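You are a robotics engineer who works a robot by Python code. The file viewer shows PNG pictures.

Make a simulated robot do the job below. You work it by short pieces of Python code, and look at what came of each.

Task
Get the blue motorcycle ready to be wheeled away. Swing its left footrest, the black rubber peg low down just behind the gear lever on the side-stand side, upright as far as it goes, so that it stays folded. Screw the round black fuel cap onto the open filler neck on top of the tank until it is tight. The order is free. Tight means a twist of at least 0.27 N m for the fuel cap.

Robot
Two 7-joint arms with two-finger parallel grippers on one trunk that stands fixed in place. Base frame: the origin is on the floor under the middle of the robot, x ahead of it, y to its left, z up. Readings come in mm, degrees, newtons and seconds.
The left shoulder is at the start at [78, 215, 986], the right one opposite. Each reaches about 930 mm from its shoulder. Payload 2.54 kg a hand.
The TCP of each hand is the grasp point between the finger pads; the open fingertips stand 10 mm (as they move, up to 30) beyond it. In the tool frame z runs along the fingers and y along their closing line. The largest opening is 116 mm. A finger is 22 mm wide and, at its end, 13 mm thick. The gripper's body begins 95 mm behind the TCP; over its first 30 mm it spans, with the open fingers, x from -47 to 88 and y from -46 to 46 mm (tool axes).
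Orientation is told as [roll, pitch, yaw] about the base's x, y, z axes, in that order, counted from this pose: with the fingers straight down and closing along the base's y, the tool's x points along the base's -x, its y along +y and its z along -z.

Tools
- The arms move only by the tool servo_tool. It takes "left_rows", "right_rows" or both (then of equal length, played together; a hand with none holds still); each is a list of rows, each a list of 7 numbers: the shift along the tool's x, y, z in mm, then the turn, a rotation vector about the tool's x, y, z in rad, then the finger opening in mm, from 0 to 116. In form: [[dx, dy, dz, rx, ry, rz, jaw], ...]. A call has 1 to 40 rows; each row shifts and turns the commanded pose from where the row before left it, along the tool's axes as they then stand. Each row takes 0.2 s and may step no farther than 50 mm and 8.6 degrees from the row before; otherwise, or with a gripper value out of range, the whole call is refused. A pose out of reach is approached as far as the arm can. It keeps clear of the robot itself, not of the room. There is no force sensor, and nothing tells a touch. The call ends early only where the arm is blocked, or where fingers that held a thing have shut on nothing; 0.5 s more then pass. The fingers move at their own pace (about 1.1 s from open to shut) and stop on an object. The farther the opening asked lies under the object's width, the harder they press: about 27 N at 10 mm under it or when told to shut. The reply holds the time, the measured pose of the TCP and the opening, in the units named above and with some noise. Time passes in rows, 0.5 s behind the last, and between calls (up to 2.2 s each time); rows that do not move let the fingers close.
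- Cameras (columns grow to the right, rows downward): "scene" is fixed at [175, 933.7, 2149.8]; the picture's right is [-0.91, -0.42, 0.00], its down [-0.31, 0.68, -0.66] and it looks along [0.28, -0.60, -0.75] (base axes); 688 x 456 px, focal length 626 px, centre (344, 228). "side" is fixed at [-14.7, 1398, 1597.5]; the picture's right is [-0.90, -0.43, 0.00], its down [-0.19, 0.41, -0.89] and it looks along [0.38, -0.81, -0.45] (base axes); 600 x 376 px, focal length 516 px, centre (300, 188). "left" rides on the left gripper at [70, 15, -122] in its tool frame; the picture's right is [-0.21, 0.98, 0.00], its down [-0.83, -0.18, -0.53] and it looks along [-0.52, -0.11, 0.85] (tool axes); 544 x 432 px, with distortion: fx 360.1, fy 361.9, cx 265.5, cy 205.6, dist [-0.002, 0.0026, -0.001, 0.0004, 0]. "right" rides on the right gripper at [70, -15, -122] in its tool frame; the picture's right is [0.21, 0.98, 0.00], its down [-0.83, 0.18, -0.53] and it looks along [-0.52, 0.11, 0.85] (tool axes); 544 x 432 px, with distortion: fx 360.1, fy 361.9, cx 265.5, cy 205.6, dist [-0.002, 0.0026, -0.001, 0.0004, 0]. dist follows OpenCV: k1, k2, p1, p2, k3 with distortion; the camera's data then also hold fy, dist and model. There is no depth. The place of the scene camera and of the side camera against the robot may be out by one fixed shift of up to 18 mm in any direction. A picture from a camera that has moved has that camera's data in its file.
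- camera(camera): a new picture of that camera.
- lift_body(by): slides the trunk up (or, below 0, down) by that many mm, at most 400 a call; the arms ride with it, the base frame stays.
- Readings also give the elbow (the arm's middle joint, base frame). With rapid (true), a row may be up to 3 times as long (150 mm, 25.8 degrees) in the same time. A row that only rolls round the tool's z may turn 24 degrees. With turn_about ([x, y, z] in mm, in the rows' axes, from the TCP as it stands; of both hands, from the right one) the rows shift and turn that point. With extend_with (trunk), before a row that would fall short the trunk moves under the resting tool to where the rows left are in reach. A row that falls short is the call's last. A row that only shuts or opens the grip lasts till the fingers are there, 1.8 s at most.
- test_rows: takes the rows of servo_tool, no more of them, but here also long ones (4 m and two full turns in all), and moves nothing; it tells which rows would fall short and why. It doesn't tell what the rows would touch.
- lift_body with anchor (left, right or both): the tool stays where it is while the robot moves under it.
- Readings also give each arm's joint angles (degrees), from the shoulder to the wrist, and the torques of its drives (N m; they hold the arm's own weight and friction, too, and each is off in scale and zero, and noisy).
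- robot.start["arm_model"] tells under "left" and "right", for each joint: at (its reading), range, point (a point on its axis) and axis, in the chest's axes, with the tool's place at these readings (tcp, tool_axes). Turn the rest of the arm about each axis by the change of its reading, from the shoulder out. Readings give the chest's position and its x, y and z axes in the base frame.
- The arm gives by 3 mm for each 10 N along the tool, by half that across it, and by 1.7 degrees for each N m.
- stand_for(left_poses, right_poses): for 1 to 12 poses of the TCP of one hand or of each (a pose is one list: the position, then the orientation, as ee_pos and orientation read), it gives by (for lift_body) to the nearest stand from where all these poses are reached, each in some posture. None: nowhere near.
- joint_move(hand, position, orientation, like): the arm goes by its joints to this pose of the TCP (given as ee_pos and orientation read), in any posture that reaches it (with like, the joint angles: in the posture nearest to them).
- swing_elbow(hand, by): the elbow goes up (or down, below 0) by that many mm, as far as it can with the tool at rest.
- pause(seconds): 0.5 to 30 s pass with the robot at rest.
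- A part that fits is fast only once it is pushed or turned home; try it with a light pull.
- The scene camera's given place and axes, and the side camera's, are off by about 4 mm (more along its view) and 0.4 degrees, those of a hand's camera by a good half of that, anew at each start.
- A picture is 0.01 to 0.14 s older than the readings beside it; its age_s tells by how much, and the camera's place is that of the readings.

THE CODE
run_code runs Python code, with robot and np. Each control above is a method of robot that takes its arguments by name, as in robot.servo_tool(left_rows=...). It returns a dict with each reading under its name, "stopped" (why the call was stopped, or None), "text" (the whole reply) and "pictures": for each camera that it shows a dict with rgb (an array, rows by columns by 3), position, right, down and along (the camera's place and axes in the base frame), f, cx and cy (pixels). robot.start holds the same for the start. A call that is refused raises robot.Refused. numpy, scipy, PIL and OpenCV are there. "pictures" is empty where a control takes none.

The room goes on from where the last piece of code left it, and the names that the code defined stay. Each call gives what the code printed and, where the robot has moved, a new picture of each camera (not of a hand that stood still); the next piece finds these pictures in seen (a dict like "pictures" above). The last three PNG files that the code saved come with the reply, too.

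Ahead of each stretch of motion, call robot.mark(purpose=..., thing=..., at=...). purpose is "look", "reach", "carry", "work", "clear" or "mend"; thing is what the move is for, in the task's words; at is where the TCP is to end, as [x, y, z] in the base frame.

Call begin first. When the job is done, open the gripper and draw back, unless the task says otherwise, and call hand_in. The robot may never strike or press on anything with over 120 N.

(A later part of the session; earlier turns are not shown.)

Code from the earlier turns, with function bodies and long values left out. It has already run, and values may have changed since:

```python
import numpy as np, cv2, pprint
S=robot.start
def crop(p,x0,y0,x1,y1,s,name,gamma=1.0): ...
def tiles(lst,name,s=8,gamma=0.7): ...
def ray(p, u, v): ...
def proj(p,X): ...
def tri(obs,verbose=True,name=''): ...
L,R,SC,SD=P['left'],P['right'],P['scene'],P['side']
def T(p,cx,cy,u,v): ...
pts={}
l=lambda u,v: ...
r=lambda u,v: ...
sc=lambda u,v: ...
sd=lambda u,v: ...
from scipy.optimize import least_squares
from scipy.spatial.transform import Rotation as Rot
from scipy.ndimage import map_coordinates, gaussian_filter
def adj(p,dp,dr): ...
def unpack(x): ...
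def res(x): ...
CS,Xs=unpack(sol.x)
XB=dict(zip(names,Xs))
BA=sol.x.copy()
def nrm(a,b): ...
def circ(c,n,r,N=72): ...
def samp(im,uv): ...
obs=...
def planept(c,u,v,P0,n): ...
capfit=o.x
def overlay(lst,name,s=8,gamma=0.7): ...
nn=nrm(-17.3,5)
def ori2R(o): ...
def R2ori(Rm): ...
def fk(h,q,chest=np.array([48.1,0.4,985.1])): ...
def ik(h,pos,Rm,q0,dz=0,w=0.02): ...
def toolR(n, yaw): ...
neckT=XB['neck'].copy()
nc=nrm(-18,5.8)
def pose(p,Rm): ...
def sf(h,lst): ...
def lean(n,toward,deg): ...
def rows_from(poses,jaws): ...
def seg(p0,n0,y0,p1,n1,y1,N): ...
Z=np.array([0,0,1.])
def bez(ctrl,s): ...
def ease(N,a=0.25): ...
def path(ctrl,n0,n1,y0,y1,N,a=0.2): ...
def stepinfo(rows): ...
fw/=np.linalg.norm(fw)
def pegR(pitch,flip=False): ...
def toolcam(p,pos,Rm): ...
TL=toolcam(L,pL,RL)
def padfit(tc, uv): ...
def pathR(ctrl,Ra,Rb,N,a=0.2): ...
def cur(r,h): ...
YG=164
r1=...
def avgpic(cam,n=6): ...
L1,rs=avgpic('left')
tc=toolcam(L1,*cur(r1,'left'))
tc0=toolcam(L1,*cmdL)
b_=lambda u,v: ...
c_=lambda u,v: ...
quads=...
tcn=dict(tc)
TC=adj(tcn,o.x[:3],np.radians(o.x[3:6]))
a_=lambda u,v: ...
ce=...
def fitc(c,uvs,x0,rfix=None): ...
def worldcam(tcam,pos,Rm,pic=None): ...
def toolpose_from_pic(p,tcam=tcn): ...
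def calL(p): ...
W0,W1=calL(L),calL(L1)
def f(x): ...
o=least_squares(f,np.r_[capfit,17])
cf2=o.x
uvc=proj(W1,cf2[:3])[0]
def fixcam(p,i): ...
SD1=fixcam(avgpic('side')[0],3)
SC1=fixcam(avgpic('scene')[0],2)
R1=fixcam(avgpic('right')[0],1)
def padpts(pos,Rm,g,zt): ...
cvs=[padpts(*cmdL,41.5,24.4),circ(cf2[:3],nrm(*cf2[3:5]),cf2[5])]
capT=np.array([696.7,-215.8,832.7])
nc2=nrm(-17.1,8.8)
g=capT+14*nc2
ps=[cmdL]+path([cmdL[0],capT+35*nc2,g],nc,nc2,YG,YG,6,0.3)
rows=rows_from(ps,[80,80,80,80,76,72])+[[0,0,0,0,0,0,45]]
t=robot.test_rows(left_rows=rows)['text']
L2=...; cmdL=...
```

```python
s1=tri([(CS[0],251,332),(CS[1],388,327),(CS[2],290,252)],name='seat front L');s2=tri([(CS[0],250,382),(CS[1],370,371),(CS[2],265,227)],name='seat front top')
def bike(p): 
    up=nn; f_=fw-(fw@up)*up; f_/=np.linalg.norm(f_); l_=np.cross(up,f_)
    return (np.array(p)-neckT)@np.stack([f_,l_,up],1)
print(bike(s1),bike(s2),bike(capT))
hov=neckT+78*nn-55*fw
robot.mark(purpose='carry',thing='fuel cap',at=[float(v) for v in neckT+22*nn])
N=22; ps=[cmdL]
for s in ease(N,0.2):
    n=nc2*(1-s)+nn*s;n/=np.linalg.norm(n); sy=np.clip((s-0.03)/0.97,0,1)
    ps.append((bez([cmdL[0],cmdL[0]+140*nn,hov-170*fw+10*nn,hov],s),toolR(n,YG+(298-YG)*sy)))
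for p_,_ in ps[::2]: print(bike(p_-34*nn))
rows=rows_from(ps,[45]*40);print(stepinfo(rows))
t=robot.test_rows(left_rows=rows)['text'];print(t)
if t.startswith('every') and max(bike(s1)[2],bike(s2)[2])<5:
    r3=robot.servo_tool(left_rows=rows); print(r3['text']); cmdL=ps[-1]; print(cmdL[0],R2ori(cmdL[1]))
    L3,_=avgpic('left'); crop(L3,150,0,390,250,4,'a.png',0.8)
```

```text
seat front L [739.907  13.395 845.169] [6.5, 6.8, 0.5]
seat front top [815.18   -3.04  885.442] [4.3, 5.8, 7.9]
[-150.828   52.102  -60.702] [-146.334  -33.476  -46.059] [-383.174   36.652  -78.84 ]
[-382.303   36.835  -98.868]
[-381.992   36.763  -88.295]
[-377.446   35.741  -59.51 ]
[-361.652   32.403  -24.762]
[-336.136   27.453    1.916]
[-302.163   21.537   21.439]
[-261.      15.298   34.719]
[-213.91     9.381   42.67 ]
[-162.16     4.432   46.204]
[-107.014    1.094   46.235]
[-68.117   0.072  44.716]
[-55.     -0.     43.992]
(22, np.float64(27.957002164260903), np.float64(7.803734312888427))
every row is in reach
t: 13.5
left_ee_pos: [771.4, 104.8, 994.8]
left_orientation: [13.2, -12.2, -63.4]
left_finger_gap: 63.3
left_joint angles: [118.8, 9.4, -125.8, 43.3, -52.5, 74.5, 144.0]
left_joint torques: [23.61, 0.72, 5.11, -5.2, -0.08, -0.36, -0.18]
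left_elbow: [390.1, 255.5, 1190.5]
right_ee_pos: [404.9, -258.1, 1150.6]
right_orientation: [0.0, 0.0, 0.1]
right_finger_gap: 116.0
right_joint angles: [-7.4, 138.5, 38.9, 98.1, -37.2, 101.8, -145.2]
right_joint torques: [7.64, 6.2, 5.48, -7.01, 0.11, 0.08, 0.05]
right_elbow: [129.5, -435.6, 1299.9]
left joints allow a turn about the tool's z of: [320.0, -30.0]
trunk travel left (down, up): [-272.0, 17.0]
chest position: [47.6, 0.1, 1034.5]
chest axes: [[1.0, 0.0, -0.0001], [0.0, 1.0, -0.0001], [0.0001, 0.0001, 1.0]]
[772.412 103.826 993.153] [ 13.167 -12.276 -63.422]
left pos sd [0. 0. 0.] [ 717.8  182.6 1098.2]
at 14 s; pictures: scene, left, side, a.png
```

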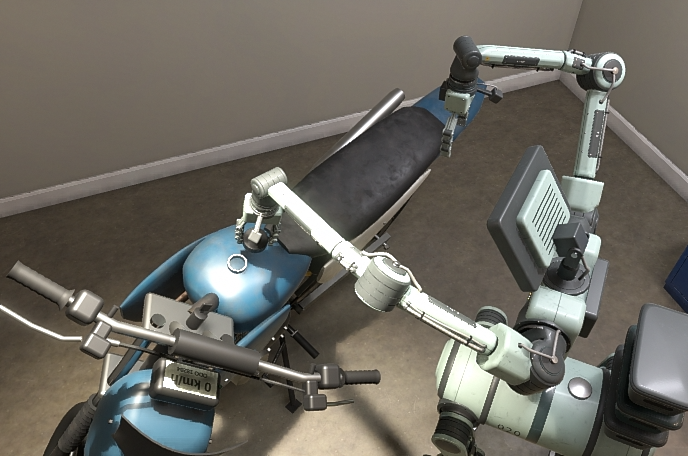

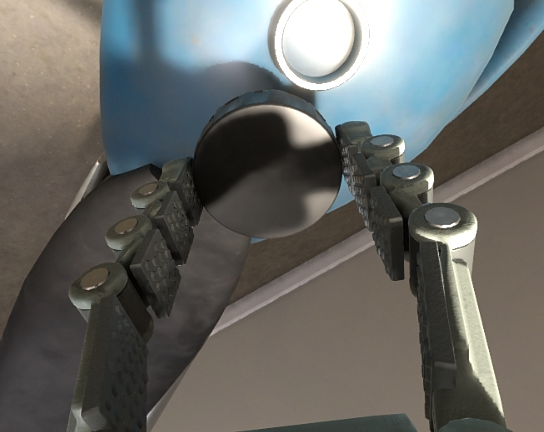

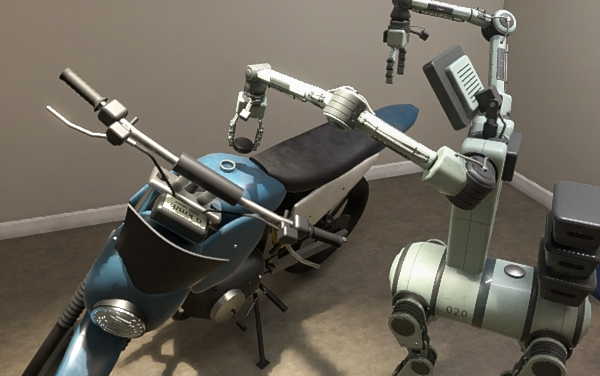

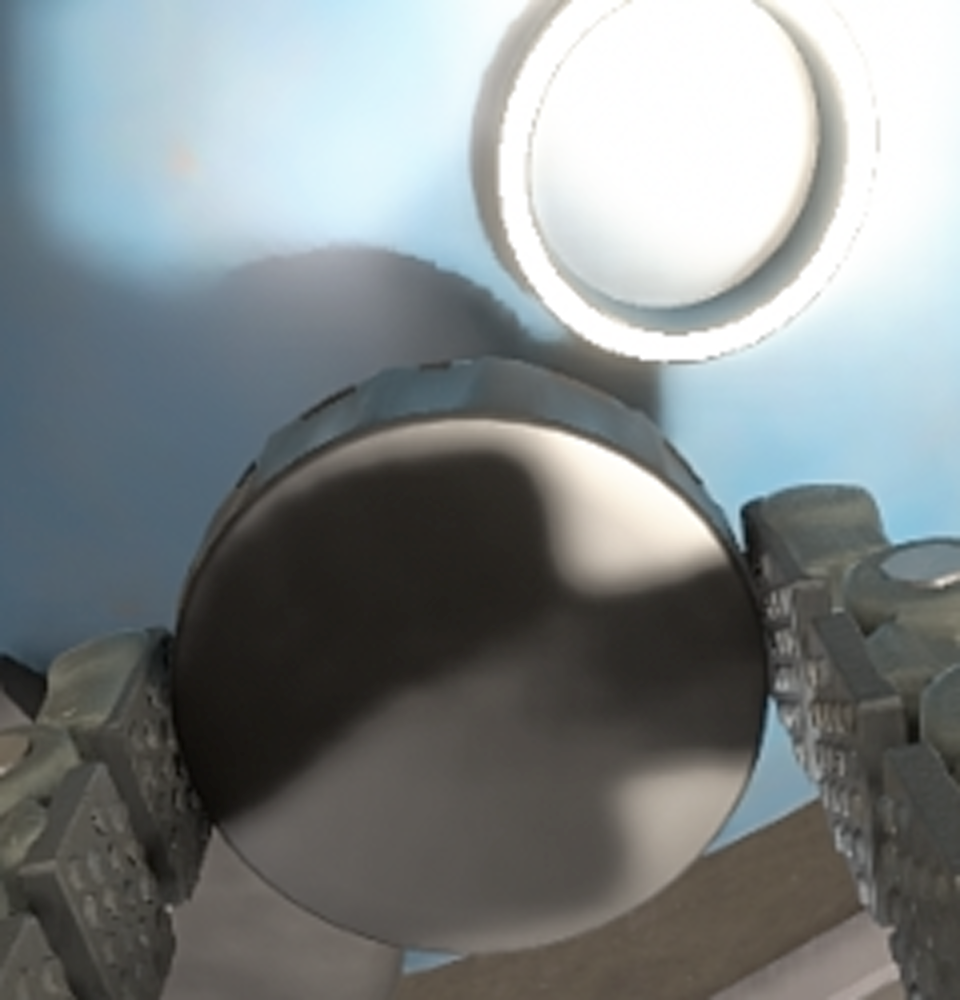

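```python
a_=lambda u,v:(150+u/4,v/4)
W3=calL(L3); p3,R3=toolpose_from_pic(L3); print(p3,R2ori(R3))
no=[a_(*q) for q in[(560,0),(525,60),(505,120),(500,180),(508,240),(535,295),(580,338),(630,358),(680,363),(740,350),(800,308),(845,250),(872,185),(878,120),(865,50),(842,5)]]
ni=[a_(*q) for q in[(620,5),(570,50),(540,110),(530,170),(540,235),(575,295),(625,327),(680,334),(740,318),(795,272),(833,210),(848,140),(840,70),(810,15)]]
def edgefit(c,im,cc,n,r,sign,w=1.8,N=72,mask=None):
    out=[]
    ds=np.linspace(-w,w,37)
    UV=np.array([proj(c,circ(cc,n,r+d,N)) for d in ds]); V=samp(im,UV); G=sign*np.gradient(V,axis=0)
    for j in range(N):
        i=np.argmax(G[:,j]); u,v=UV[i,j]
        if 1<i<35 and v>2 and (mask is None or mask(u,v)): out.append((u,v))
    return out
for rr in(24,24.5,25):
    x,c=fitc(W3,no,np.r_[neckT,-17,5],rr); print(rr,x,c)
uvn=proj(W3,x[:3])[0]; print(uvn,proj(W3,neckT))
tri([(W0,*pts['neck'][0][1:]),(W3,*uvn)],name='L0+L3')
tri([(CS[1],*pts['neck'][1][1:]),(W3,*uvn)],name='R+L3')
tri([(CS[3],*pts['neck'][3][1:]),(W3,*uvn)],name='SD+L3')
im=gaussian_filter(L2['f32'].mean(2),0.5)
e=edgefit(TC,im,np.array([0,0,15.]),Z,31,-1,w=2)
def fitc2(c,uvs,x0,rfix):
    def f(x):
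        n=nrm(x[3],x[4]); cc=x[:3]
        return [np.linalg.norm(planept(c,u,v,cc,n)-cc)-rfix for u,v in uvs]
    o=least_squares(f,x0,loss='soft_l1',f_scale=0.15);return o.x,o.cost
for rr in(30.5,31,31.5): 
    print(rr,len(e),fitc2(TC,e,[0,0,15,0,0],rr))
ch=fitc2(TC,e,[0,0,15,0,0],31)[0]
T3=dict(TC);T3['rgb']=L3['rgb'];T2=dict(TC);T2['rgb']=L2['rgb']
cvs=[circ(ch[:3],nrm(*ch[3:]),31),circ(ch[:3]+17*nrm(*ch[3:]),nrm(*ch[3:]),32)]
overlay([(T3,268,165,90,cvs),(T2,268,165,90,cvs)],'a.png',s=4,gamma=0.5)
SD3=fixcam(avgpic('side')[0],3);SC3=fixcam(avgpic('scene')[0],2);R3c=fixcam(avgpic('right')[0],1)
cw=[p3+c@R3.T for c in cvs]+[circ(neckT,nn,24.3)]
overlay([(SD3,238,150,30,cw),(SC3,250,250,30,cw)],'b.png',s=10)
```

```text
[771.535 104.415 994.442] [ 13.21  -12.162 -63.405]
24 [806.8   150.138 926.71   -8.306   8.714] 0.1609936794054087
24.5 [808.667 149.466 923.141  -8.306   8.714] 0.1677716251094286
25 [810.534 148.794 919.572  -8.306   8.714] 0.1746893222703994
[322.698  40.698] [[323.04  37.19]]
L0+L3 [809.555 149.634 921.117] [0.6, 0.6]
R+L3 [809.904 149.113 919.793] [0.5, 0.5]
SD+L3 [811.36  148.377 917.676] [0.2, 0.2]
30.5 70 (array([ 1.671,  0.167, 11.874, -0.212,  1.471]), np.float64(0.9840889322024785))
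31 70 (array([ 0.548, -0.066, 14.052, -0.212,  1.471]), np.float64(1.0041174631085839))
31.5 70 (array([-0.575, -0.298, 16.231, -0.213,  1.47 ]), np.float64(1.024198847550702))
side pos sd [0. 0. 0.] [ -14.7 1398.  1597.5]
scene pos sd [0. 0. 0.] [ 175.   933.7 2149.8]
right pos sd [0. 0. 0.] [ 337.6 -273.9 1272.7]
at 14 s; pictures: a.png, b.png
```

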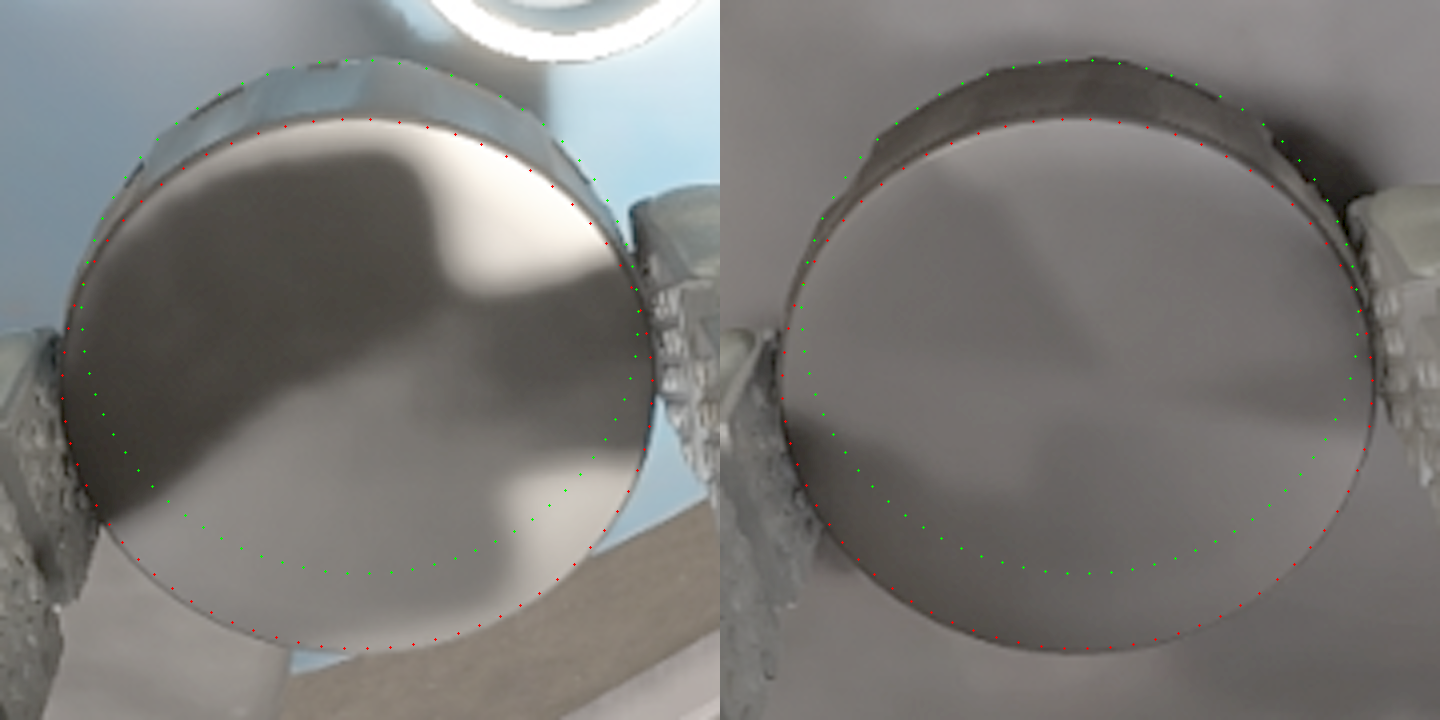

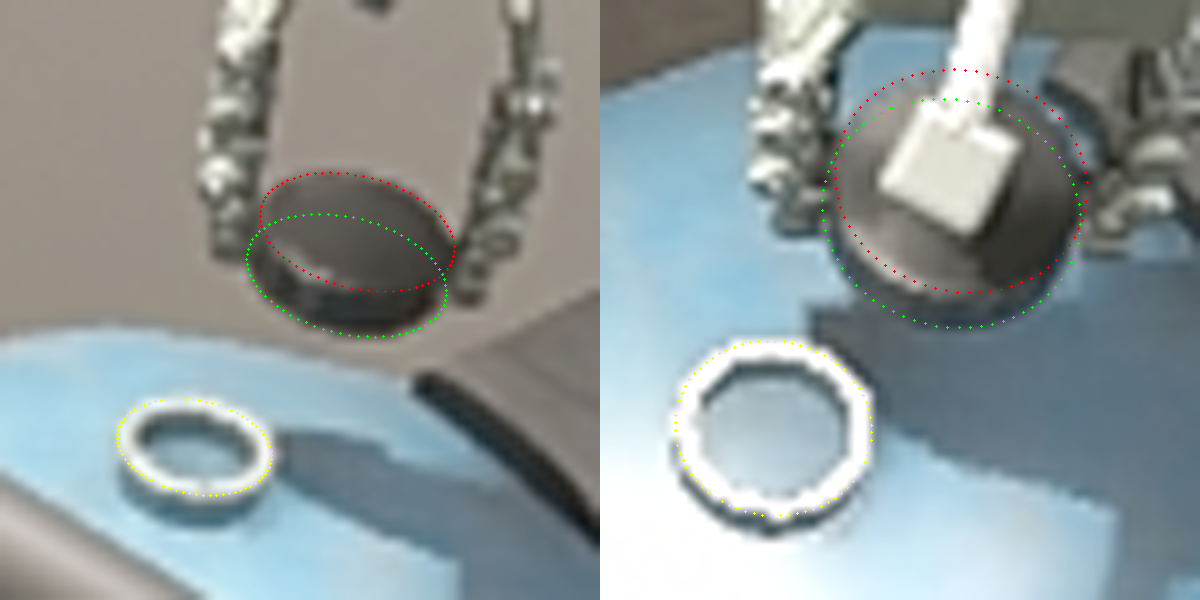

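```python
neckT=np.array([810.2,149.1,920.0])
cmdL=(cmdL[0]+np.array([-0.9,0.6,1.2]),cmdL[1])
YN=323; Rn=toolR(nn,YN); ofs=Rn@np.array([0.4,0,0])
tg=neckT+20*nn-ofs
robot.mark(purpose='carry',thing='fuel cap',at=[float(v) for v in tg])
top=neckT+40*nn-ofs
ps=[cmdL]+path([cmdL[0],neckT+74*nn,top],nn,nn,298,YN,7,0.3)+seg(top,nn,YN,tg,nn,YN,5)
rows=rows_from(ps,[45]*40);print(stepinfo(rows))
t=robot.test_rows(left_rows=rows)['text'];print(t)
def show(r,h,cmd):
    p,Rm=cur(r,h); print('t',r['t'],'stopped',r['stopped'],'gap',r[h+'_finger_gap'],'pos',p,'\n  err tool',cmd[1].T@(p-cmd[0]),'rot',np.degrees(Rot.from_matrix(cmd[1].T@Rm).as_rotvec()),'\n  q',r[h+'_joint angles'],'\n  tau',r[h+'_joint torques'],r['chest position'])
if t.startswith('every'):
    r4=robot.servo_tool(left_rows=rows); cmdL=ps[-1]; show(r4,'left',cmdL)
    L4,_=avgpic('left');T4=dict(TC);T4['rgb']=L4['rgb']; print(bike(toolpose_from_pic(L4)[0]))
    overlay([(T3,268,165,90,cvs),(T4,268,165,90,cvs)],'a.png',s=4,gamma=0.5)
    SD4=fixcam(avgpic('side')[0],3);SC4=fixcam(avgpic('scene')[0],2)
    overlay([(SD4,230,160,30,[]),(SC4,240,258,30,[])],'b.png',s=10)
```

```text
(12, np.float64(16.255000675820778), np.float64(5.097087378640855))
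every row is in reach
t 16.1 stopped None gap 63.3 pos [803.9 151.7 943.4] 
  err tool [-0.02   1.022 -4.347] rot [-0.032 -0.159  0.19 ] 
  q [111.7, 9.7, -128.0, 34.4, -51.1, 72.3, 160.4] 
  tau [20.0, -1.3, 3.86, -3.61, 0.05, -0.93, -0.09] [46.6, 0.3, 1035.4]
left pos sd [0. 0. 0.] [ 722.5  216.6 1041.4]
[ 1.889  0.559 26.108]
side pos sd [0. 0. 0.] [ -14.7 1398.  1597.5]
scene pos sd [0. 0. 0.] [ 175.   933.7 2149.8]
at 16 s; pictures: scene, left, side, a.png, b.png
```

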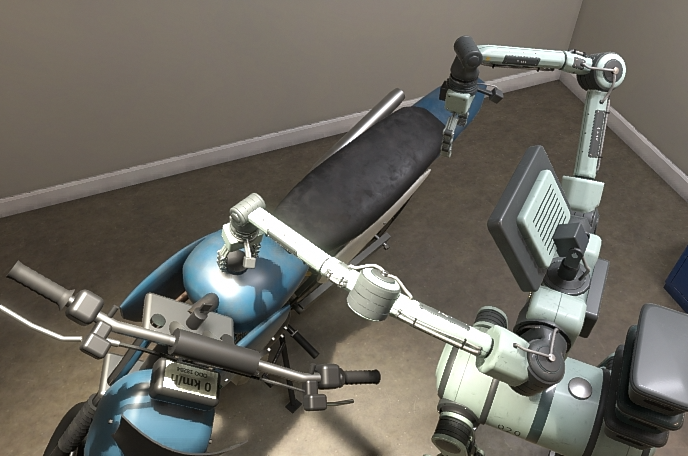

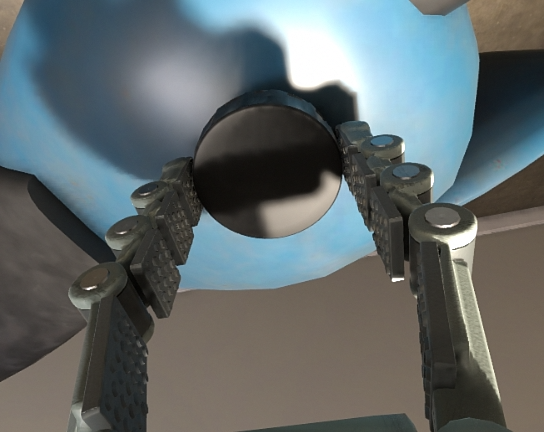

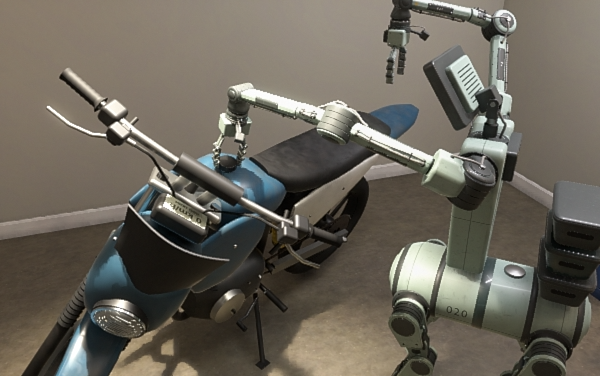

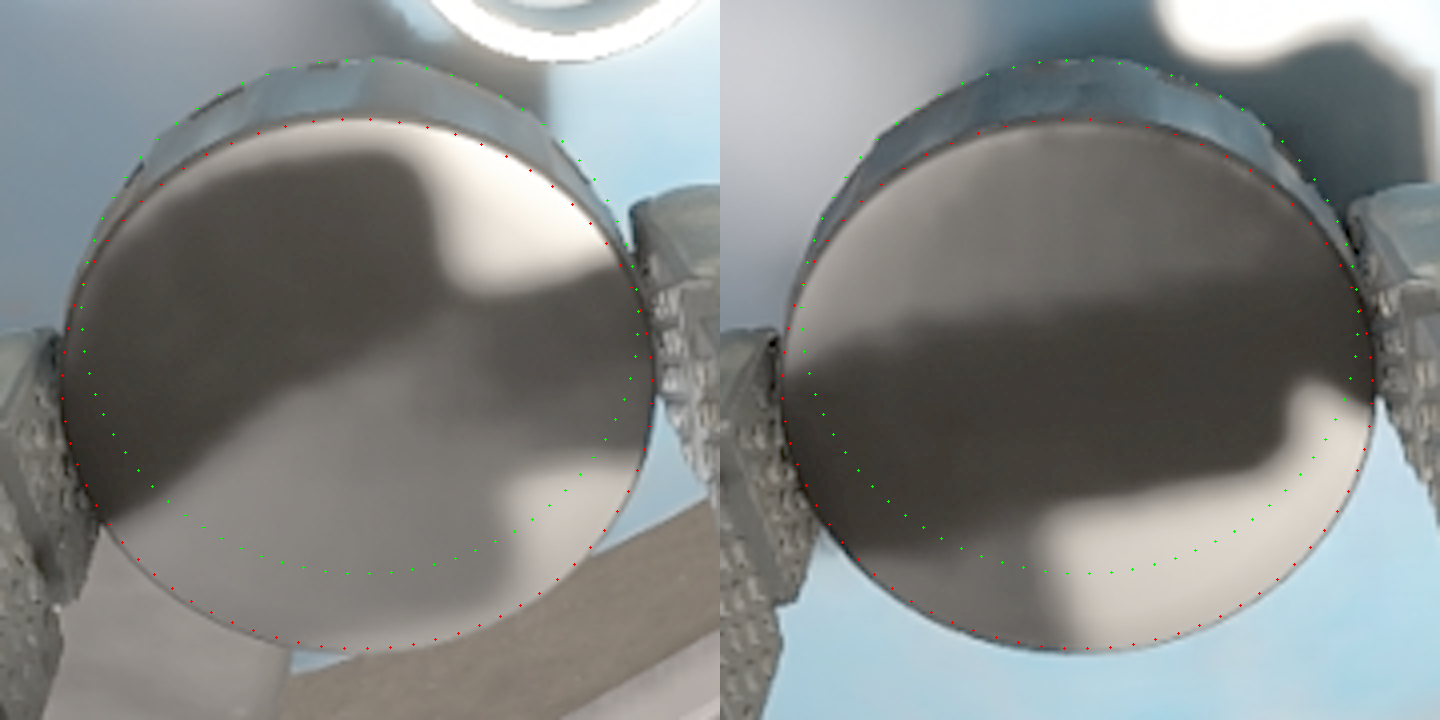

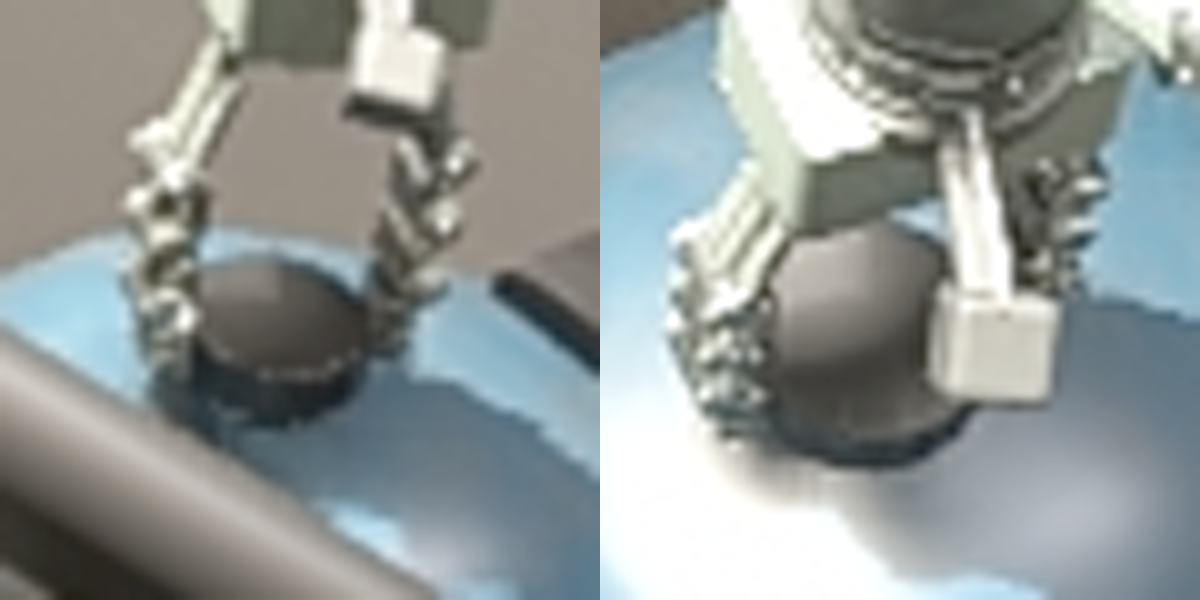

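```python
def apply_rows(cmd,rows):
    p,Rm=cmd
    for r in rows: p=p+Rm@np.array(r[:3]); Rm=Rm@Rot.from_rotvec(r[3:6]).as_matrix()
    return p,Rm
robot.mark(purpose='work',thing='fuel cap',at=[float(v) for v in neckT+19*nn])
rows=[[0,0,0.05,0,0,float(np.radians(a)),45] for a in [10]+[18]*11]
t=robot.test_rows(left_rows=rows)['text'];print(t)
if t.startswith('every'):
    r5=robot.servo_tool(left_rows=rows); cmdL=apply_rows(cmdL,rows); show(r5,'left',cmdL); print(bike(r4['left_ee_pos']),bike(r5['left_ee_pos']))
    L5,_=avgpic('left');T5=dict(TC);T5['rgb']=L5['rgb']; print(bike(toolpose_from_pic(L5)[0]))
    overlay([(T4,268,165,90,cvs),(T5,268,165,90,cvs)],'a.png',s=4,gamma=0.5)
    SD4=fixcam(avgpic('side')[0],3);SC4=fixcam(avgpic('scene')[0],2)
    overlay([(SD4,230,160,30,[]),(SC4,240,258,30,[])],'b.png',s=10)
```

```text
every row is in reach
t 18.9 stopped None gap 63.3 pos [804.2 149.6 941.1] 
  err tool [ 1.079  0.272 -2.495] rot [-0.141  0.364 -0.294] 
  q [106.6, 12.4, -109.2, 34.8, -69.3, 76.8, -44.1] 
  tau [20.47, 1.12, 3.13, -3.53, -1.14, -0.41, -0.19] [46.8, -0.0, 1035.2]
[ 0.799 -0.763 24.347] [-1.142 -0.87  21.895]
left pos sd [0. 0. 0.] [ 781.6   90.5 1067.1]
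[-1.983  0.04  22.181]
side pos sd [0. 0. 0.] [ -14.7 1398.  1597.5]
scene pos sd [0. 0. 0.] [ 175.   933.7 2149.8]
at 19 s; pictures: scene, left, side, a.png, b.png
```

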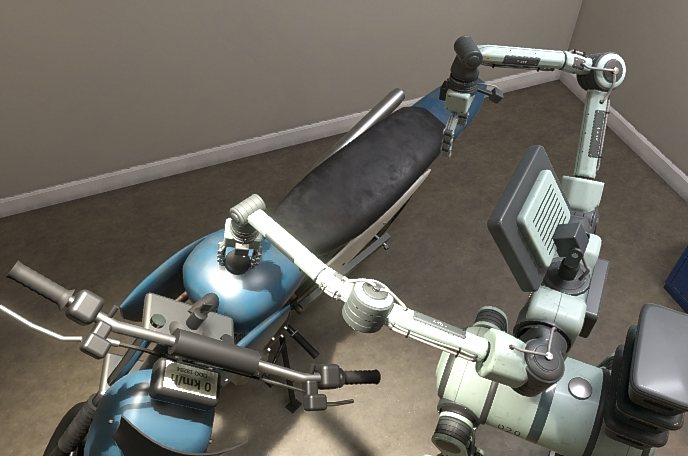

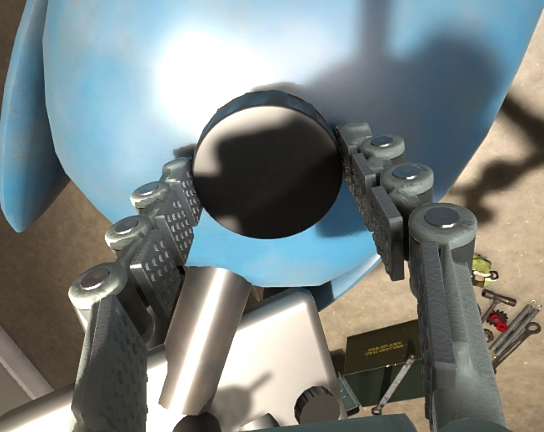

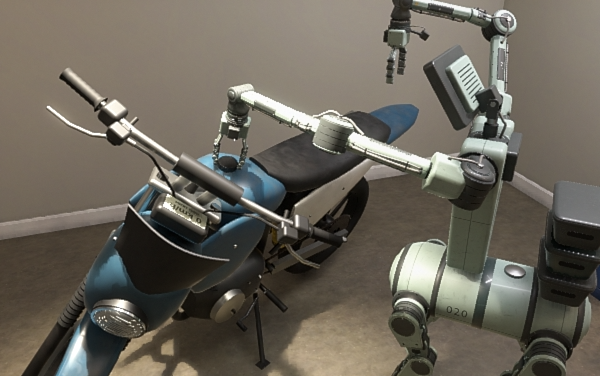

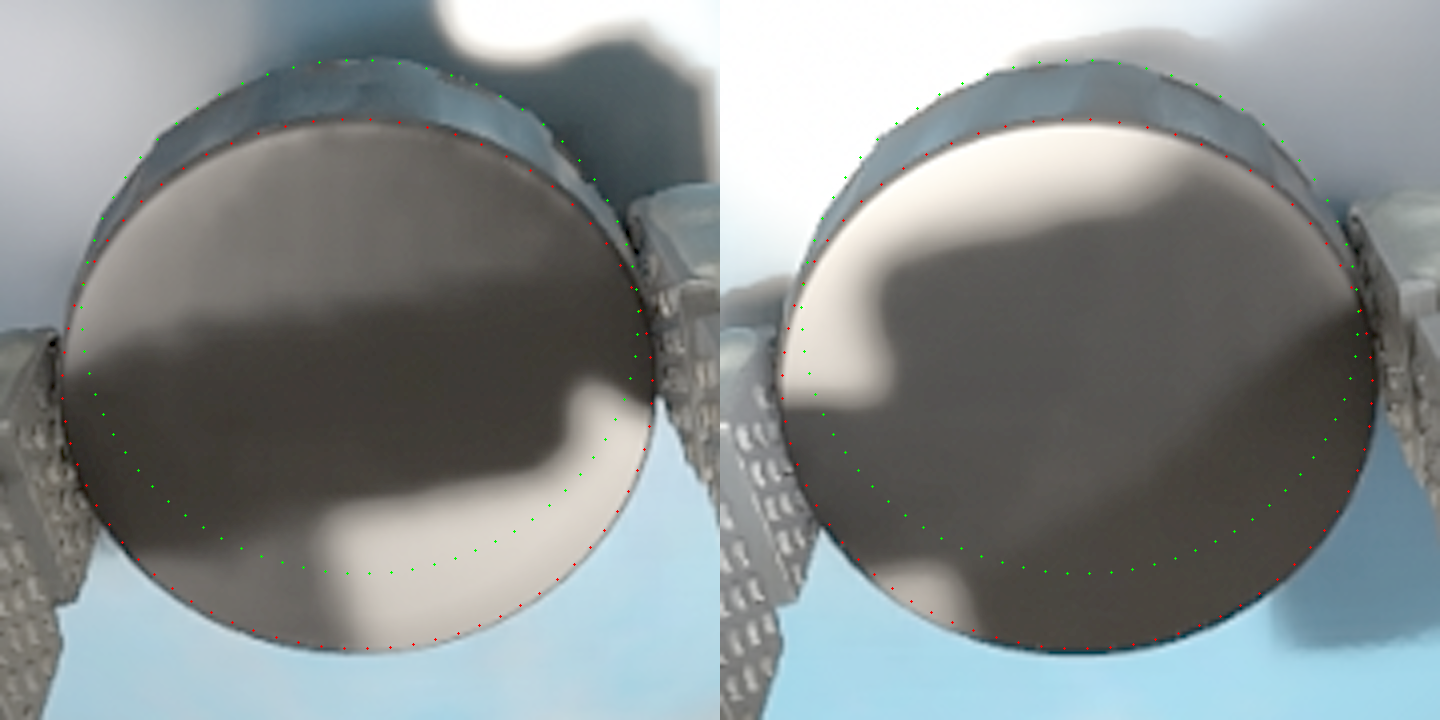

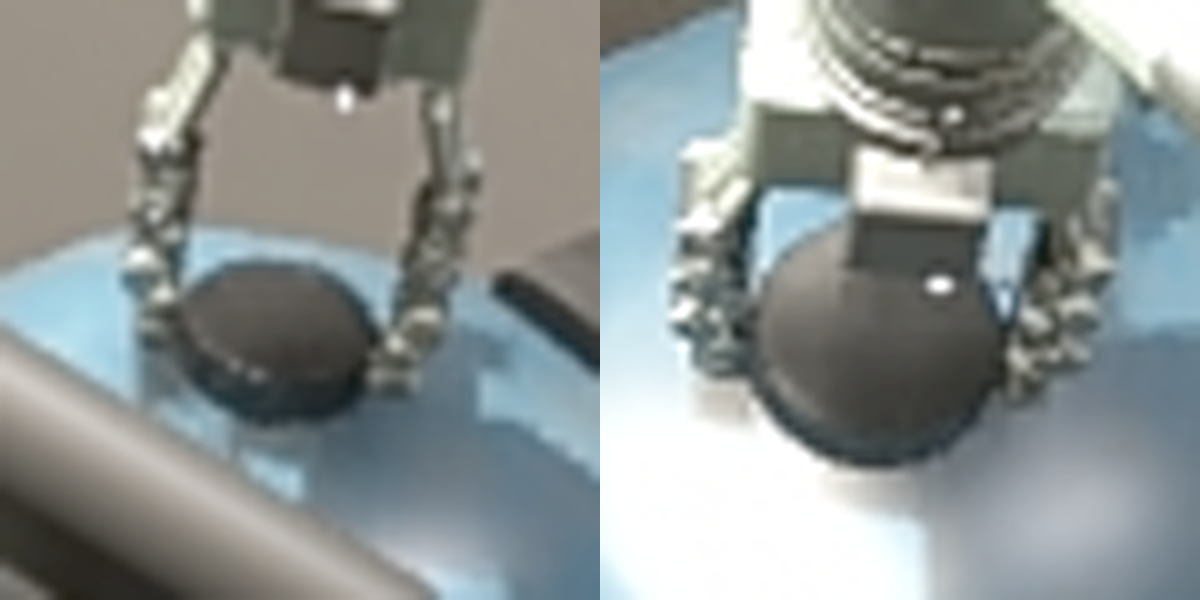

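```python
def turn(angs,dz=0.008):
    global cmdL
    rows=[[0,0,dz*a,0,0,float(np.radians(a)),45] for a in angs]
    t=robot.test_rows(left_rows=rows)['text']
    if not t.startswith('every'): print(t); return None
    r=robot.servo_tool(left_rows=rows); cmdL=apply_rows(cmdL,rows); show(r,'left',cmdL); print('  bike',bike(r['left_ee_pos'])); return r
r6=turn([12,18,18,18,10])
if r6 and not r6['stopped'] and r6['left_joint torques'][6]>-0.4:
    r6=turn([14,14,14])
L6,_=avgpic('left');T6=dict(TC);T6['rgb']=L6['rgb']; print(bike(toolpose_from_pic(L6)[0]))
overlay([(T5,268,165,90,cvs),(T6,268,165,90,cvs)],'a.png',s=4,gamma=0.5)
```

```text
t 20.2 stopped None gap 63.3 pos [803.6 148.1 939.7] 
  err tool [ 2.18  -1.425 -1.824] rot [ 0.482  0.197 -0.223] 
  q [105.2, 12.9, -104.3, 35.0, -74.1, 78.0, -119.5] 
  tau [22.07, 0.71, 3.08, -2.95, -1.11, -0.57, -0.21] [46.9, -0.0, 1035.2]
  bike [-2.748 -0.274 20.616]
t 21.1 stopped None gap 63.3 pos [803.9 148.1 939.3] 
  err tool [ 0.501 -2.471 -1.691] rot [ 0.383  0.063 -0.172] 
  q [105.0, 12.6, -103.9, 34.3, -74.2, 78.3, -162.1] 
  tau [21.9, 1.95, 3.6, -2.68, -0.96, -0.59, -0.26] [46.9, -0.0, 1035.0]
  bike [-2.667 -0.426 20.147]
left pos sd [0. 0. 0.] [ 702.3  179.9 1032.8]
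[ 0.401  0.063 21.093]
at 21 s; pictures: scene, left, side, a.png
```

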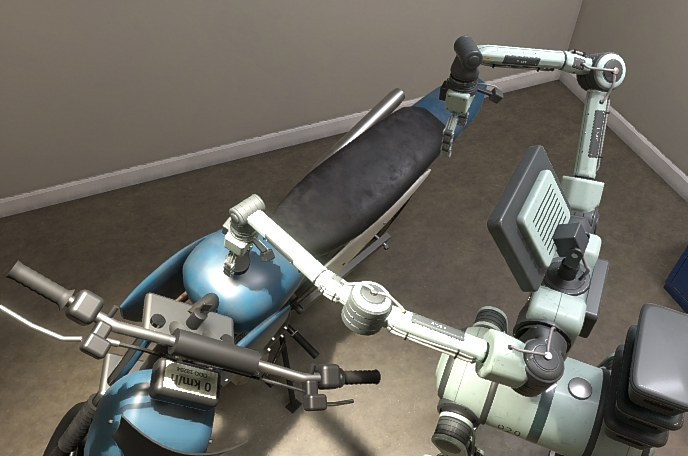

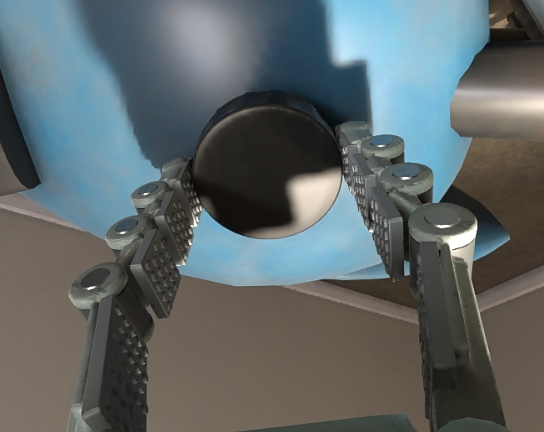

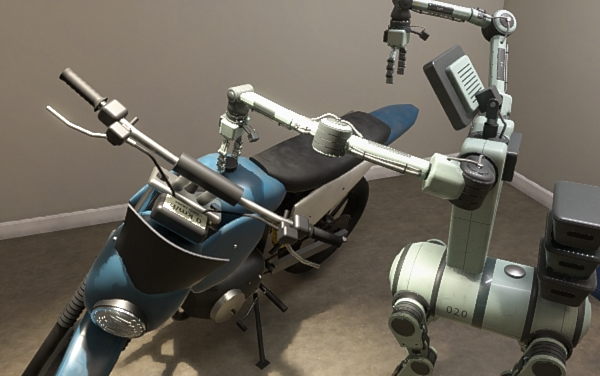

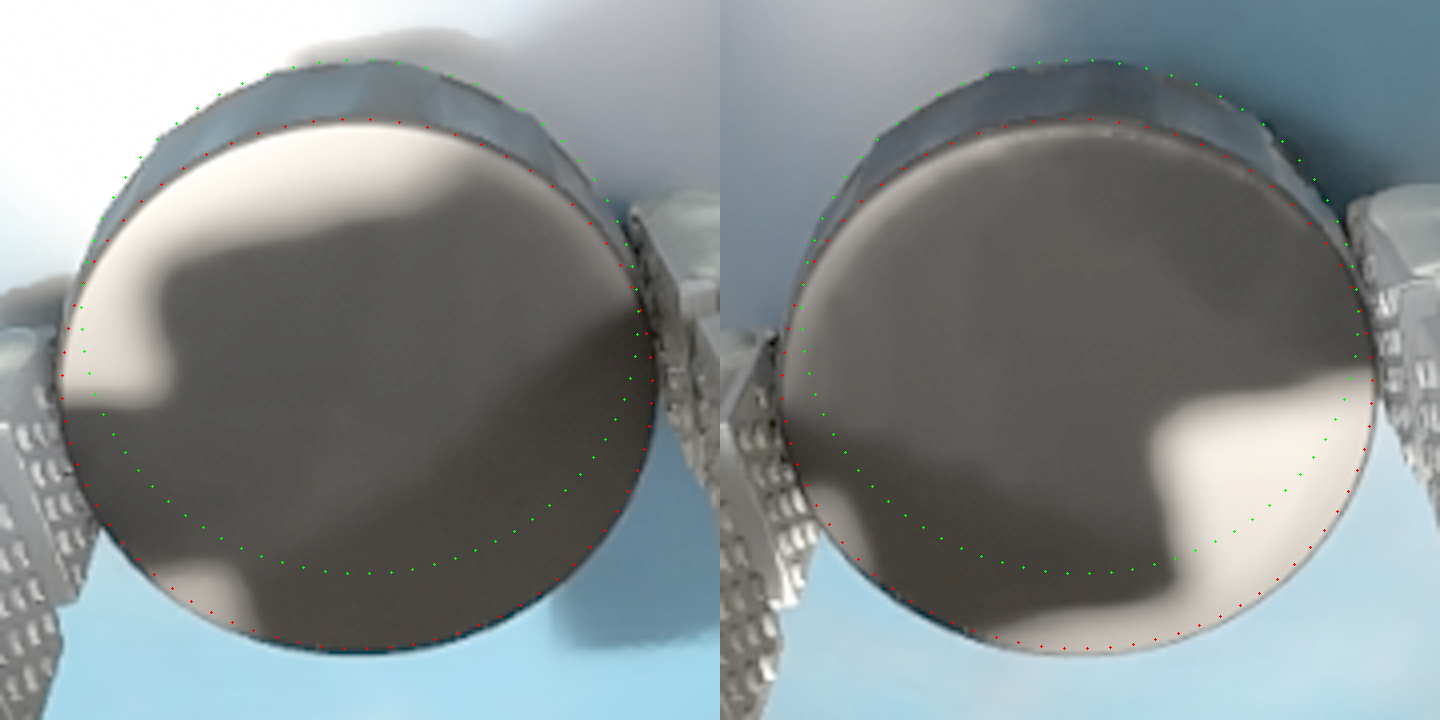

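```python
robot.mark(purpose='work',thing='fuel cap',at=[float(v) for v in neckT+19*nn])
sh=cmdL[1].T@(1.5*nn-1.2*fw)
rows=[[0,0,0,0,0,0,80]]+[[float(sh[0]),float(sh[1]),float(sh[2]),0,0,float(np.radians(-8)),80]]+[[0,0,0,0,0,float(np.radians(-a)),80] for a in [22.5]*9+[14.5]]+[[0,0,0,0,0,0,45]]
t=robot.test_rows(left_rows=rows)['text'];print(t)
if t.startswith('every'):
    r7=robot.servo_tool(left_rows=rows); cmdL=apply_rows(cmdL,rows); show(r7,'left',cmdL); print(bike(r7['left_ee_pos']))
    L7,_=avgpic('left');T7=dict(TC);T7['rgb']=L7['rgb']
    if not r7['stopped'] and 60<r7['left_finger_gap']<67:
        r8=turn([10,15,15,10],0.012)
        L8,_=avgpic('left');T8=dict(TC);T8['rgb']=L8['rgb']
        overlay([(T7,268,165,90,cvs),(T8,268,165,90,cvs)],'a.png',s=4,gamma=0.5)
```

```text
every row is in reach
t 25.3 stopped None gap 63.3 pos [803.8 150.  939.3] 
  err tool [ 0.125 -0.702 -0.379] rot [-0.337  0.176  0.227] 
  q [108.6, 11.7, -116.5, 35.3, -62.8, 74.4, 62.0] 
  tau [23.22, 0.39, 4.07, -2.65, -0.18, 0.05, -0.16] [48.2, -0.2, 1034.9]
[-0.864  0.154 20.334]
left pos sd [0. 0. 0.] [ 826.8  196.4 1069.1]
t 26.5 stopped None gap 62.9 pos [803.6 148.7 939.1] 
  err tool [-0.543  0.759 -0.739] rot [-0.198  0.12  -1.627] 
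  q [107.4, 12.2, -112.4, 35.2, -66.5, 75.6, 14.0] 
  tau [23.68, 0.51, 3.91, -3.07, -1.06, 0.03, -1.02] [48.2, -0.3, 1034.8]
  bike [-2.17   0.064 20.095]
left pos sd [0. 0. 0.] [ 831.8  138.2 1074.5]
at 26 s; pictures: scene, left, side, a.png
```

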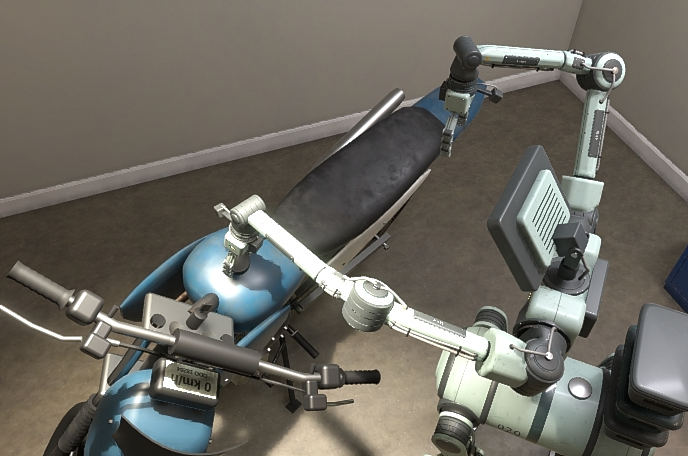

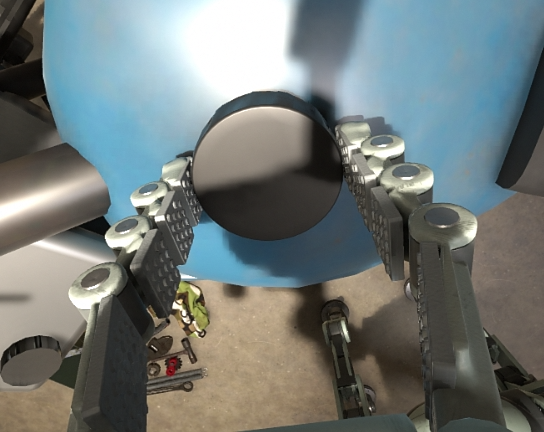

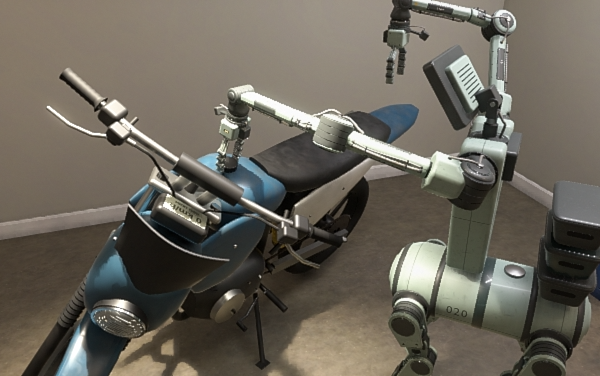

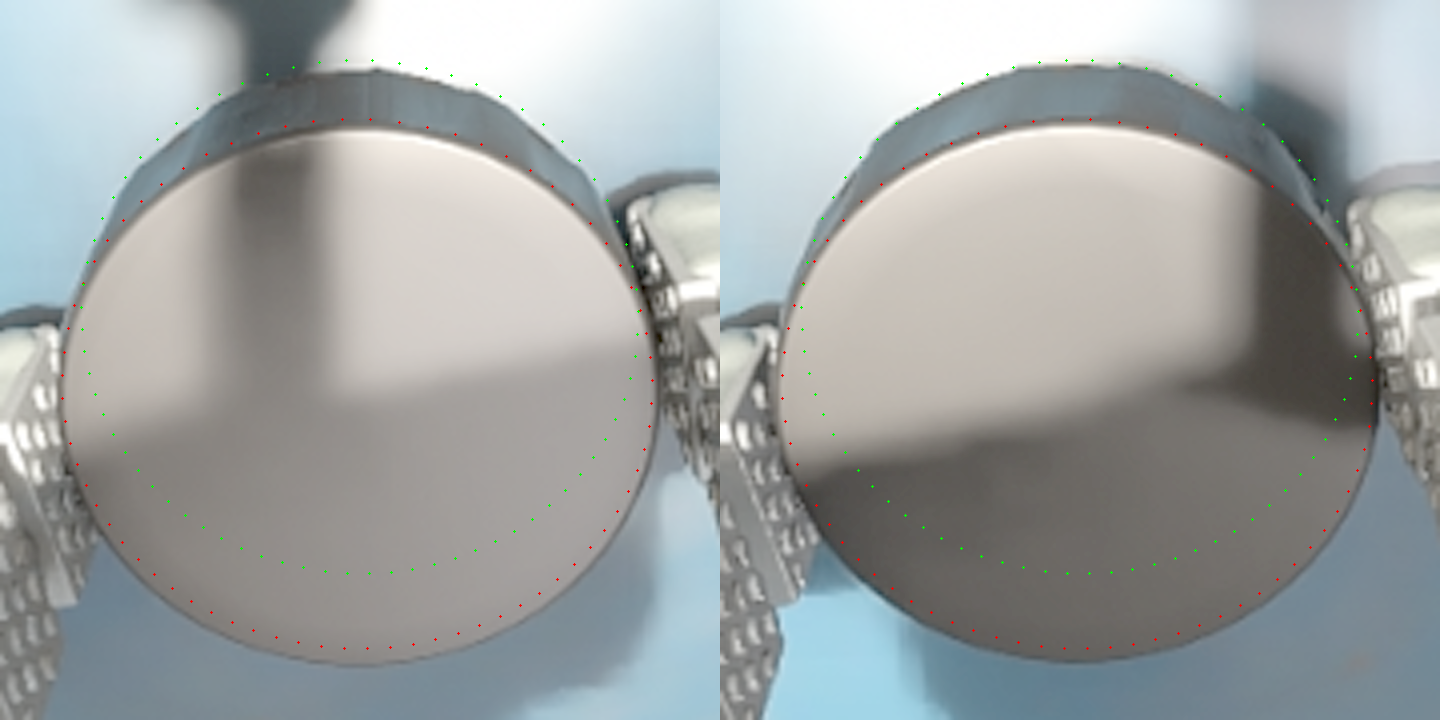

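```python
np.set_printoptions(precision=1)
O={}
O['panel bolt']=tri([(CS[0],160.5,236.5),(CS[1],266,181.5)],name='panel bolt')
O['panel front']=tri([(CS[0],199,261),(CS[1],316,224)],name='panel front')
O['axle']=tri([(CS[0],70.5,192),(CS[1],123,90),(CS[2],386,247)],name='axle')
O['shroud rear']=tri([(CS[0],299,271),(CS[2],290,305)],name='shroud rear')
O['swing pivot']=tri([(CS[0],218,216),(CS[2],301,312),(CS[3],273,269)],name='swing pivot')
O['case bolt1']=tri([(CS[0],200+297/6,130+487/6),(CS[1],260+320/7,110+565/7),(CS[3],210+326/7,250+280/7)],name='case bolt1')
O['case bolt2']=tri([(CS[0],200+293/6,130+523/6),(CS[1],260+372/7,110+613/7),(CS[3],210+348/7,250+185/7)],name='case bolt2')
for k in O: print(k,bike(O[k]))
for k in XB: print(k,bike(XB[k]))
qR=np.array(r8['right_joint angles']); DZ=-220
Rg=pegR(30); pre=XB['pegtip']-100*Rg[:,2]
for q0 in([55,10,90,60,0,-30,-90],[55,10,60,60,0,-30,-120],[55,10,90,60,0,-30,90],[30,0,20,60,0,-30,-160],[30,0,20,60,-160,30,0]):
    q,e,J=ik('right',pre,Rg,np.array(q0,float),DZ); print(q,round(e,1),J[3],J[5])
```

```text
panel bolt [ 674.8 -196.2  586.5] [0.5, 0.5]
panel front [696.4 -95.8 672.4] [0.0, 0.0]
axle [ 668.6 -587.4  249.2] [1.9, 2.0, 2.4]
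shroud rear [694.9 111.6 752.8] [0.0, 0.0]
swing pivot [ 805.  -123.5  339.2] [2.5, 1.7, 2.3]
case bolt1 [837.  -36.2 286.8] [1.1, 0.4, 1.5]
case bolt2 [813.1 -29.1 363.5] [2.1, 0.4, 1.9]
panel bolt [-369.   138.  -305.9]
panel front [-266.5  117.6 -222.2]
axle [-747.3  147.  -657.5]
shroud rear [ -67.2  147.5 -128.1]
swing pivot [-263.8  113.5 -573.8]
case bolt1 [-171.1  122.7 -625.8]
case bolt2 [-170.7  122.9 -545.2]
cap [-379.8   37.3  -79.7]
neck [ 1.2  0.5 -1. ]
pegtip [-218.7  252.8 -656.7]
pin [-219.   139.8 -652.8]
pinF [-203.2  140.7 -650.3]
pinR [-235.5  140.3 -651.3]
standfoot [ -97.7  302.4 -862.5]
geartip [ -39.6  214.  -677.6]
gearroot [-169.9  137.4 -660.1]
bolt [ -11.2  161.9 -598.5]
[  54.9  -23.   147.    37.3   42.7  -43.6 -172. ] 154.7 [335.6 -87.8 563.8] [489.9 -72.6 260.5]
[  3.2 -23.  -11.2  74.2 -70.7 -37.7  59.3] 0.1 [115.4 -74.3 446. ] [434.8  27.1 384.8]
[  3.2 -23.  -11.2  74.1 -70.7 -37.7  59.3] 0.0 [115.4 -74.3 446. ] [434.8  27.1 384.8]
[   3.2  -23.   -11.2   74.1  109.3   37.7 -120.7] 0.0 [115.5 -74.3 446. ] [434.9  27.2 384.8]
[  3.2 -23.  -11.2  74.1 -70.7 -37.7  59.3] 0.0 [115.4 -74.3 446. ] [434.8  27.1 384.8]
at 26 s; pictures: none, as the robot has not moved
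```

```python
up=nn; fB=fw-(fw@up)*up; fB/=np.linalg.norm(fB); lB=np.cross(up,fB)
H=XB['pin'].copy()
def pegdir(a): return lB*np.cos(np.radians(a))+up*np.sin(np.radians(a))
for pt in(20,30,40):
  Rg=pegR(pt); pre=XB['pegtip']-110*Rg[:,2]
  for q0 in([55,10,-90,60,0,-30,90],[45,10,-60,60,0,-30,120],[55,10,-90,60,160,30,-90],[55,10,-90,60,-160,30,-90]):
    q,e,J=ik('right',pre,Rg,np.array(q0,float),DZ); print(pt,q,round(e,1),J[3],J[5])
    for a in(0,30,60,90):
        Rk=pegR(pt+a*0.15); q,e,J=ik('right',H+98*pegdir(a)-18*Rk[:,2],Rk,q,DZ)
        if a in(0,90): print('      ',a,q,round(e,1),J[3],round(np.linalg.norm(J[5]-J[1])))
```

```text
20 [ 39.6   8.5 -94.2  68.2 -28.4 -80.1 113.8] 0.0 [ 299.4 -246.5  495.1] [402.   36.3 335.3]
       0 [ 43.8   1.2 -92.7  43.  -27.2 -62.  118.8] 0.0 [ 320.2 -202.2  511.8] 657
       90 [ 57.2  11.5 -82.3  62.7   1.6 -64.4  90.1] 0.0 [ 371.2 -265.   579.5] 610
20 [ 33.5   8.4 -84.2  68.2 -36.3 -76.8 108.4] 0.0 [ 272.5 -246.1  475.1] [402.   36.3 335.3]
       0 [ 40.    1.1 -82.7  43.  -35.3 -59.9 114.9] 0.0 [ 305.3 -201.4  498.4] 657
       90 [ 51.8  10.3 -72.2  62.7  -4.7 -64.3  83.9] 0.0 [ 355.2 -258.4  554.8] 610
20 [ 34.9   8.5 -86.6  68.2 145.5  77.7 -70.3] 0.0 [ 279.  -246.5  479.6] [402.   36.4 335.3]
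       0 [ 40.9   1.1 -85.1  43.  146.6  60.5 -64.2] 0.0 [ 308.9 -201.7  501.5] 657
       90 [  43.     5.9  -54.6   62.7  164.    62.5 -107.2] 0.0 [ 325.3 -234.4  517.3] 610
20 [  66.6   -7.  -144.2   68.2 -164.    83.7  -34.1] 0.0 [ 389.3 -160.2  613.1] [402.   36.4 335.3]
       0 [  61.2   -8.6 -145.5   42.9 -164.    64.   -38.3] 0.0 [ 372.1 -151.3  585. ] 657
       90 [  84.5    1.7 -136.6   62.6 -144.8   54.8  -57.2] 0.0 [ 425.4 -211.1  717.4] 610
30 [ 43.   12.1 -90.2  76.3 -15.9 -78.8 105.2] 0.0 [ 314.5 -268.2  511.8] [426.5  29.4 389.8]
       0 [ 46.2   5.1 -89.   51.  -14.6 -60.3 107.4] 0.0 [ 331.3 -225.9  522.9] 640
       90 [ 59.6  11.1 -78.6  60.7  15.  -64.8  79.9] 0.0 [ 379.6 -263.   592.9] 616
30 [ 37.3  11.7 -81.7  76.3 -21.9 -76.9  99.6] 0.0 [ 290.5 -266.   491. ] [426.5  29.4 389.8]
       0 [ 42.3   4.8 -80.3  51.  -20.6 -59.1 103. ] 0.0 [ 316.5 -224.   508.2] 640
       90 [ 55.2   9.9 -69.9  60.7   9.3 -65.8  74.8] 0.0 [ 367.7 -256.3  572. ] 616
30 [ 38.3  11.8 -83.3  76.3 159.2  77.3 -79.4] 0.0 [ 294.9 -266.6  494.6] [426.5  29.6 389.8]
       0 [ 43.    4.8 -81.9  50.9 160.5  59.3 -76.3] 0.0 [ 319.2 -224.4  510.8] 640
       90 [  39.8   -2.3  -33.9   60.7  164.    64.6 -127.4] 0.0 [ 314.2 -189.4  507.2] 616
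30 [  69.6    1.7 -131.9   76.3 -164.    78.8  -45. ] 0.0 [ 401.8 -209.9  630.7] [426.5  29.6 389.8]
       0 [  64.3   -1.8 -132.3   50.9 -163.6   60.   -49.6] 0.0 [ 387.1 -188.8  601.6] 640
       90 [  82.1    6.9 -122.8   60.7 -137.1   53.4  -76.5] 0.0 [ 422.8 -239.7  706.2] 616
40 [ 48.3  14.3 -88.3  80.1  -0.5 -77.7  98.8] 0.0 [ 335.5 -281.7  536.8] [459.7  20.1 439.1]
       0 [ 49.7   7.1 -87.7  54.1   0.7 -59.   97.5] 0.0 [ 345.4 -237.9  539.5] 633
       90 [ 63.1   9.5 -76.9  55.1  29.1 -65.6  70.3] 0.0 [ 391.  -253.5  611.8] 630
40 [ 42.9  13.8 -80.6  80.1  -5.6 -77.4  93.3] 0.0 [ 315.3 -278.9  515.1] [459.7  20.1 439.1]
       0 [ 46.    6.7 -79.9  54.1  -4.4 -58.9  93. ] 0.0 [ 332.2 -235.8  524.5] 633
       90 [ 59.6   8.5 -69.2  55.1  23.5 -67.3  66.6] 0.0 [ 382.6 -247.7  594.6] 630
40 [ 32.3  10.6 -65.1  80.1 164.   75.3 -98. ] 0.0 [ 271.1 -260.9  476.1] [459.7  20.3 439.1]
       0 [ 37.9   3.9 -62.   54.1 164.   57.4 -97.2] 0.0 [ 300.7 -220.5  494.3] 633
       90 [  42.6   -9.2  -19.2   55.1  164.    69.  -140.5] 0.0 [ 325.2 -152.1  524.4] 630
40 [  65.6   11.  -113.3   80.1 -164.    75.3  -63.3] 0.0 [ 390.8 -263.5  614.4] [459.7  20.3 439.1]
       0 [  61.6    4.8 -113.3   54.1 -162.9   57.1  -68.1] 0.0 [ 382.6 -225.9  591.7] 633
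       90 [  75.2    9.6 -102.3   55.1 -132.8   58.1  -98.8] 0.0 [ 413.7 -253.7  671.8] 630
at 26 s; pictures: none, as the robot has not moved
```

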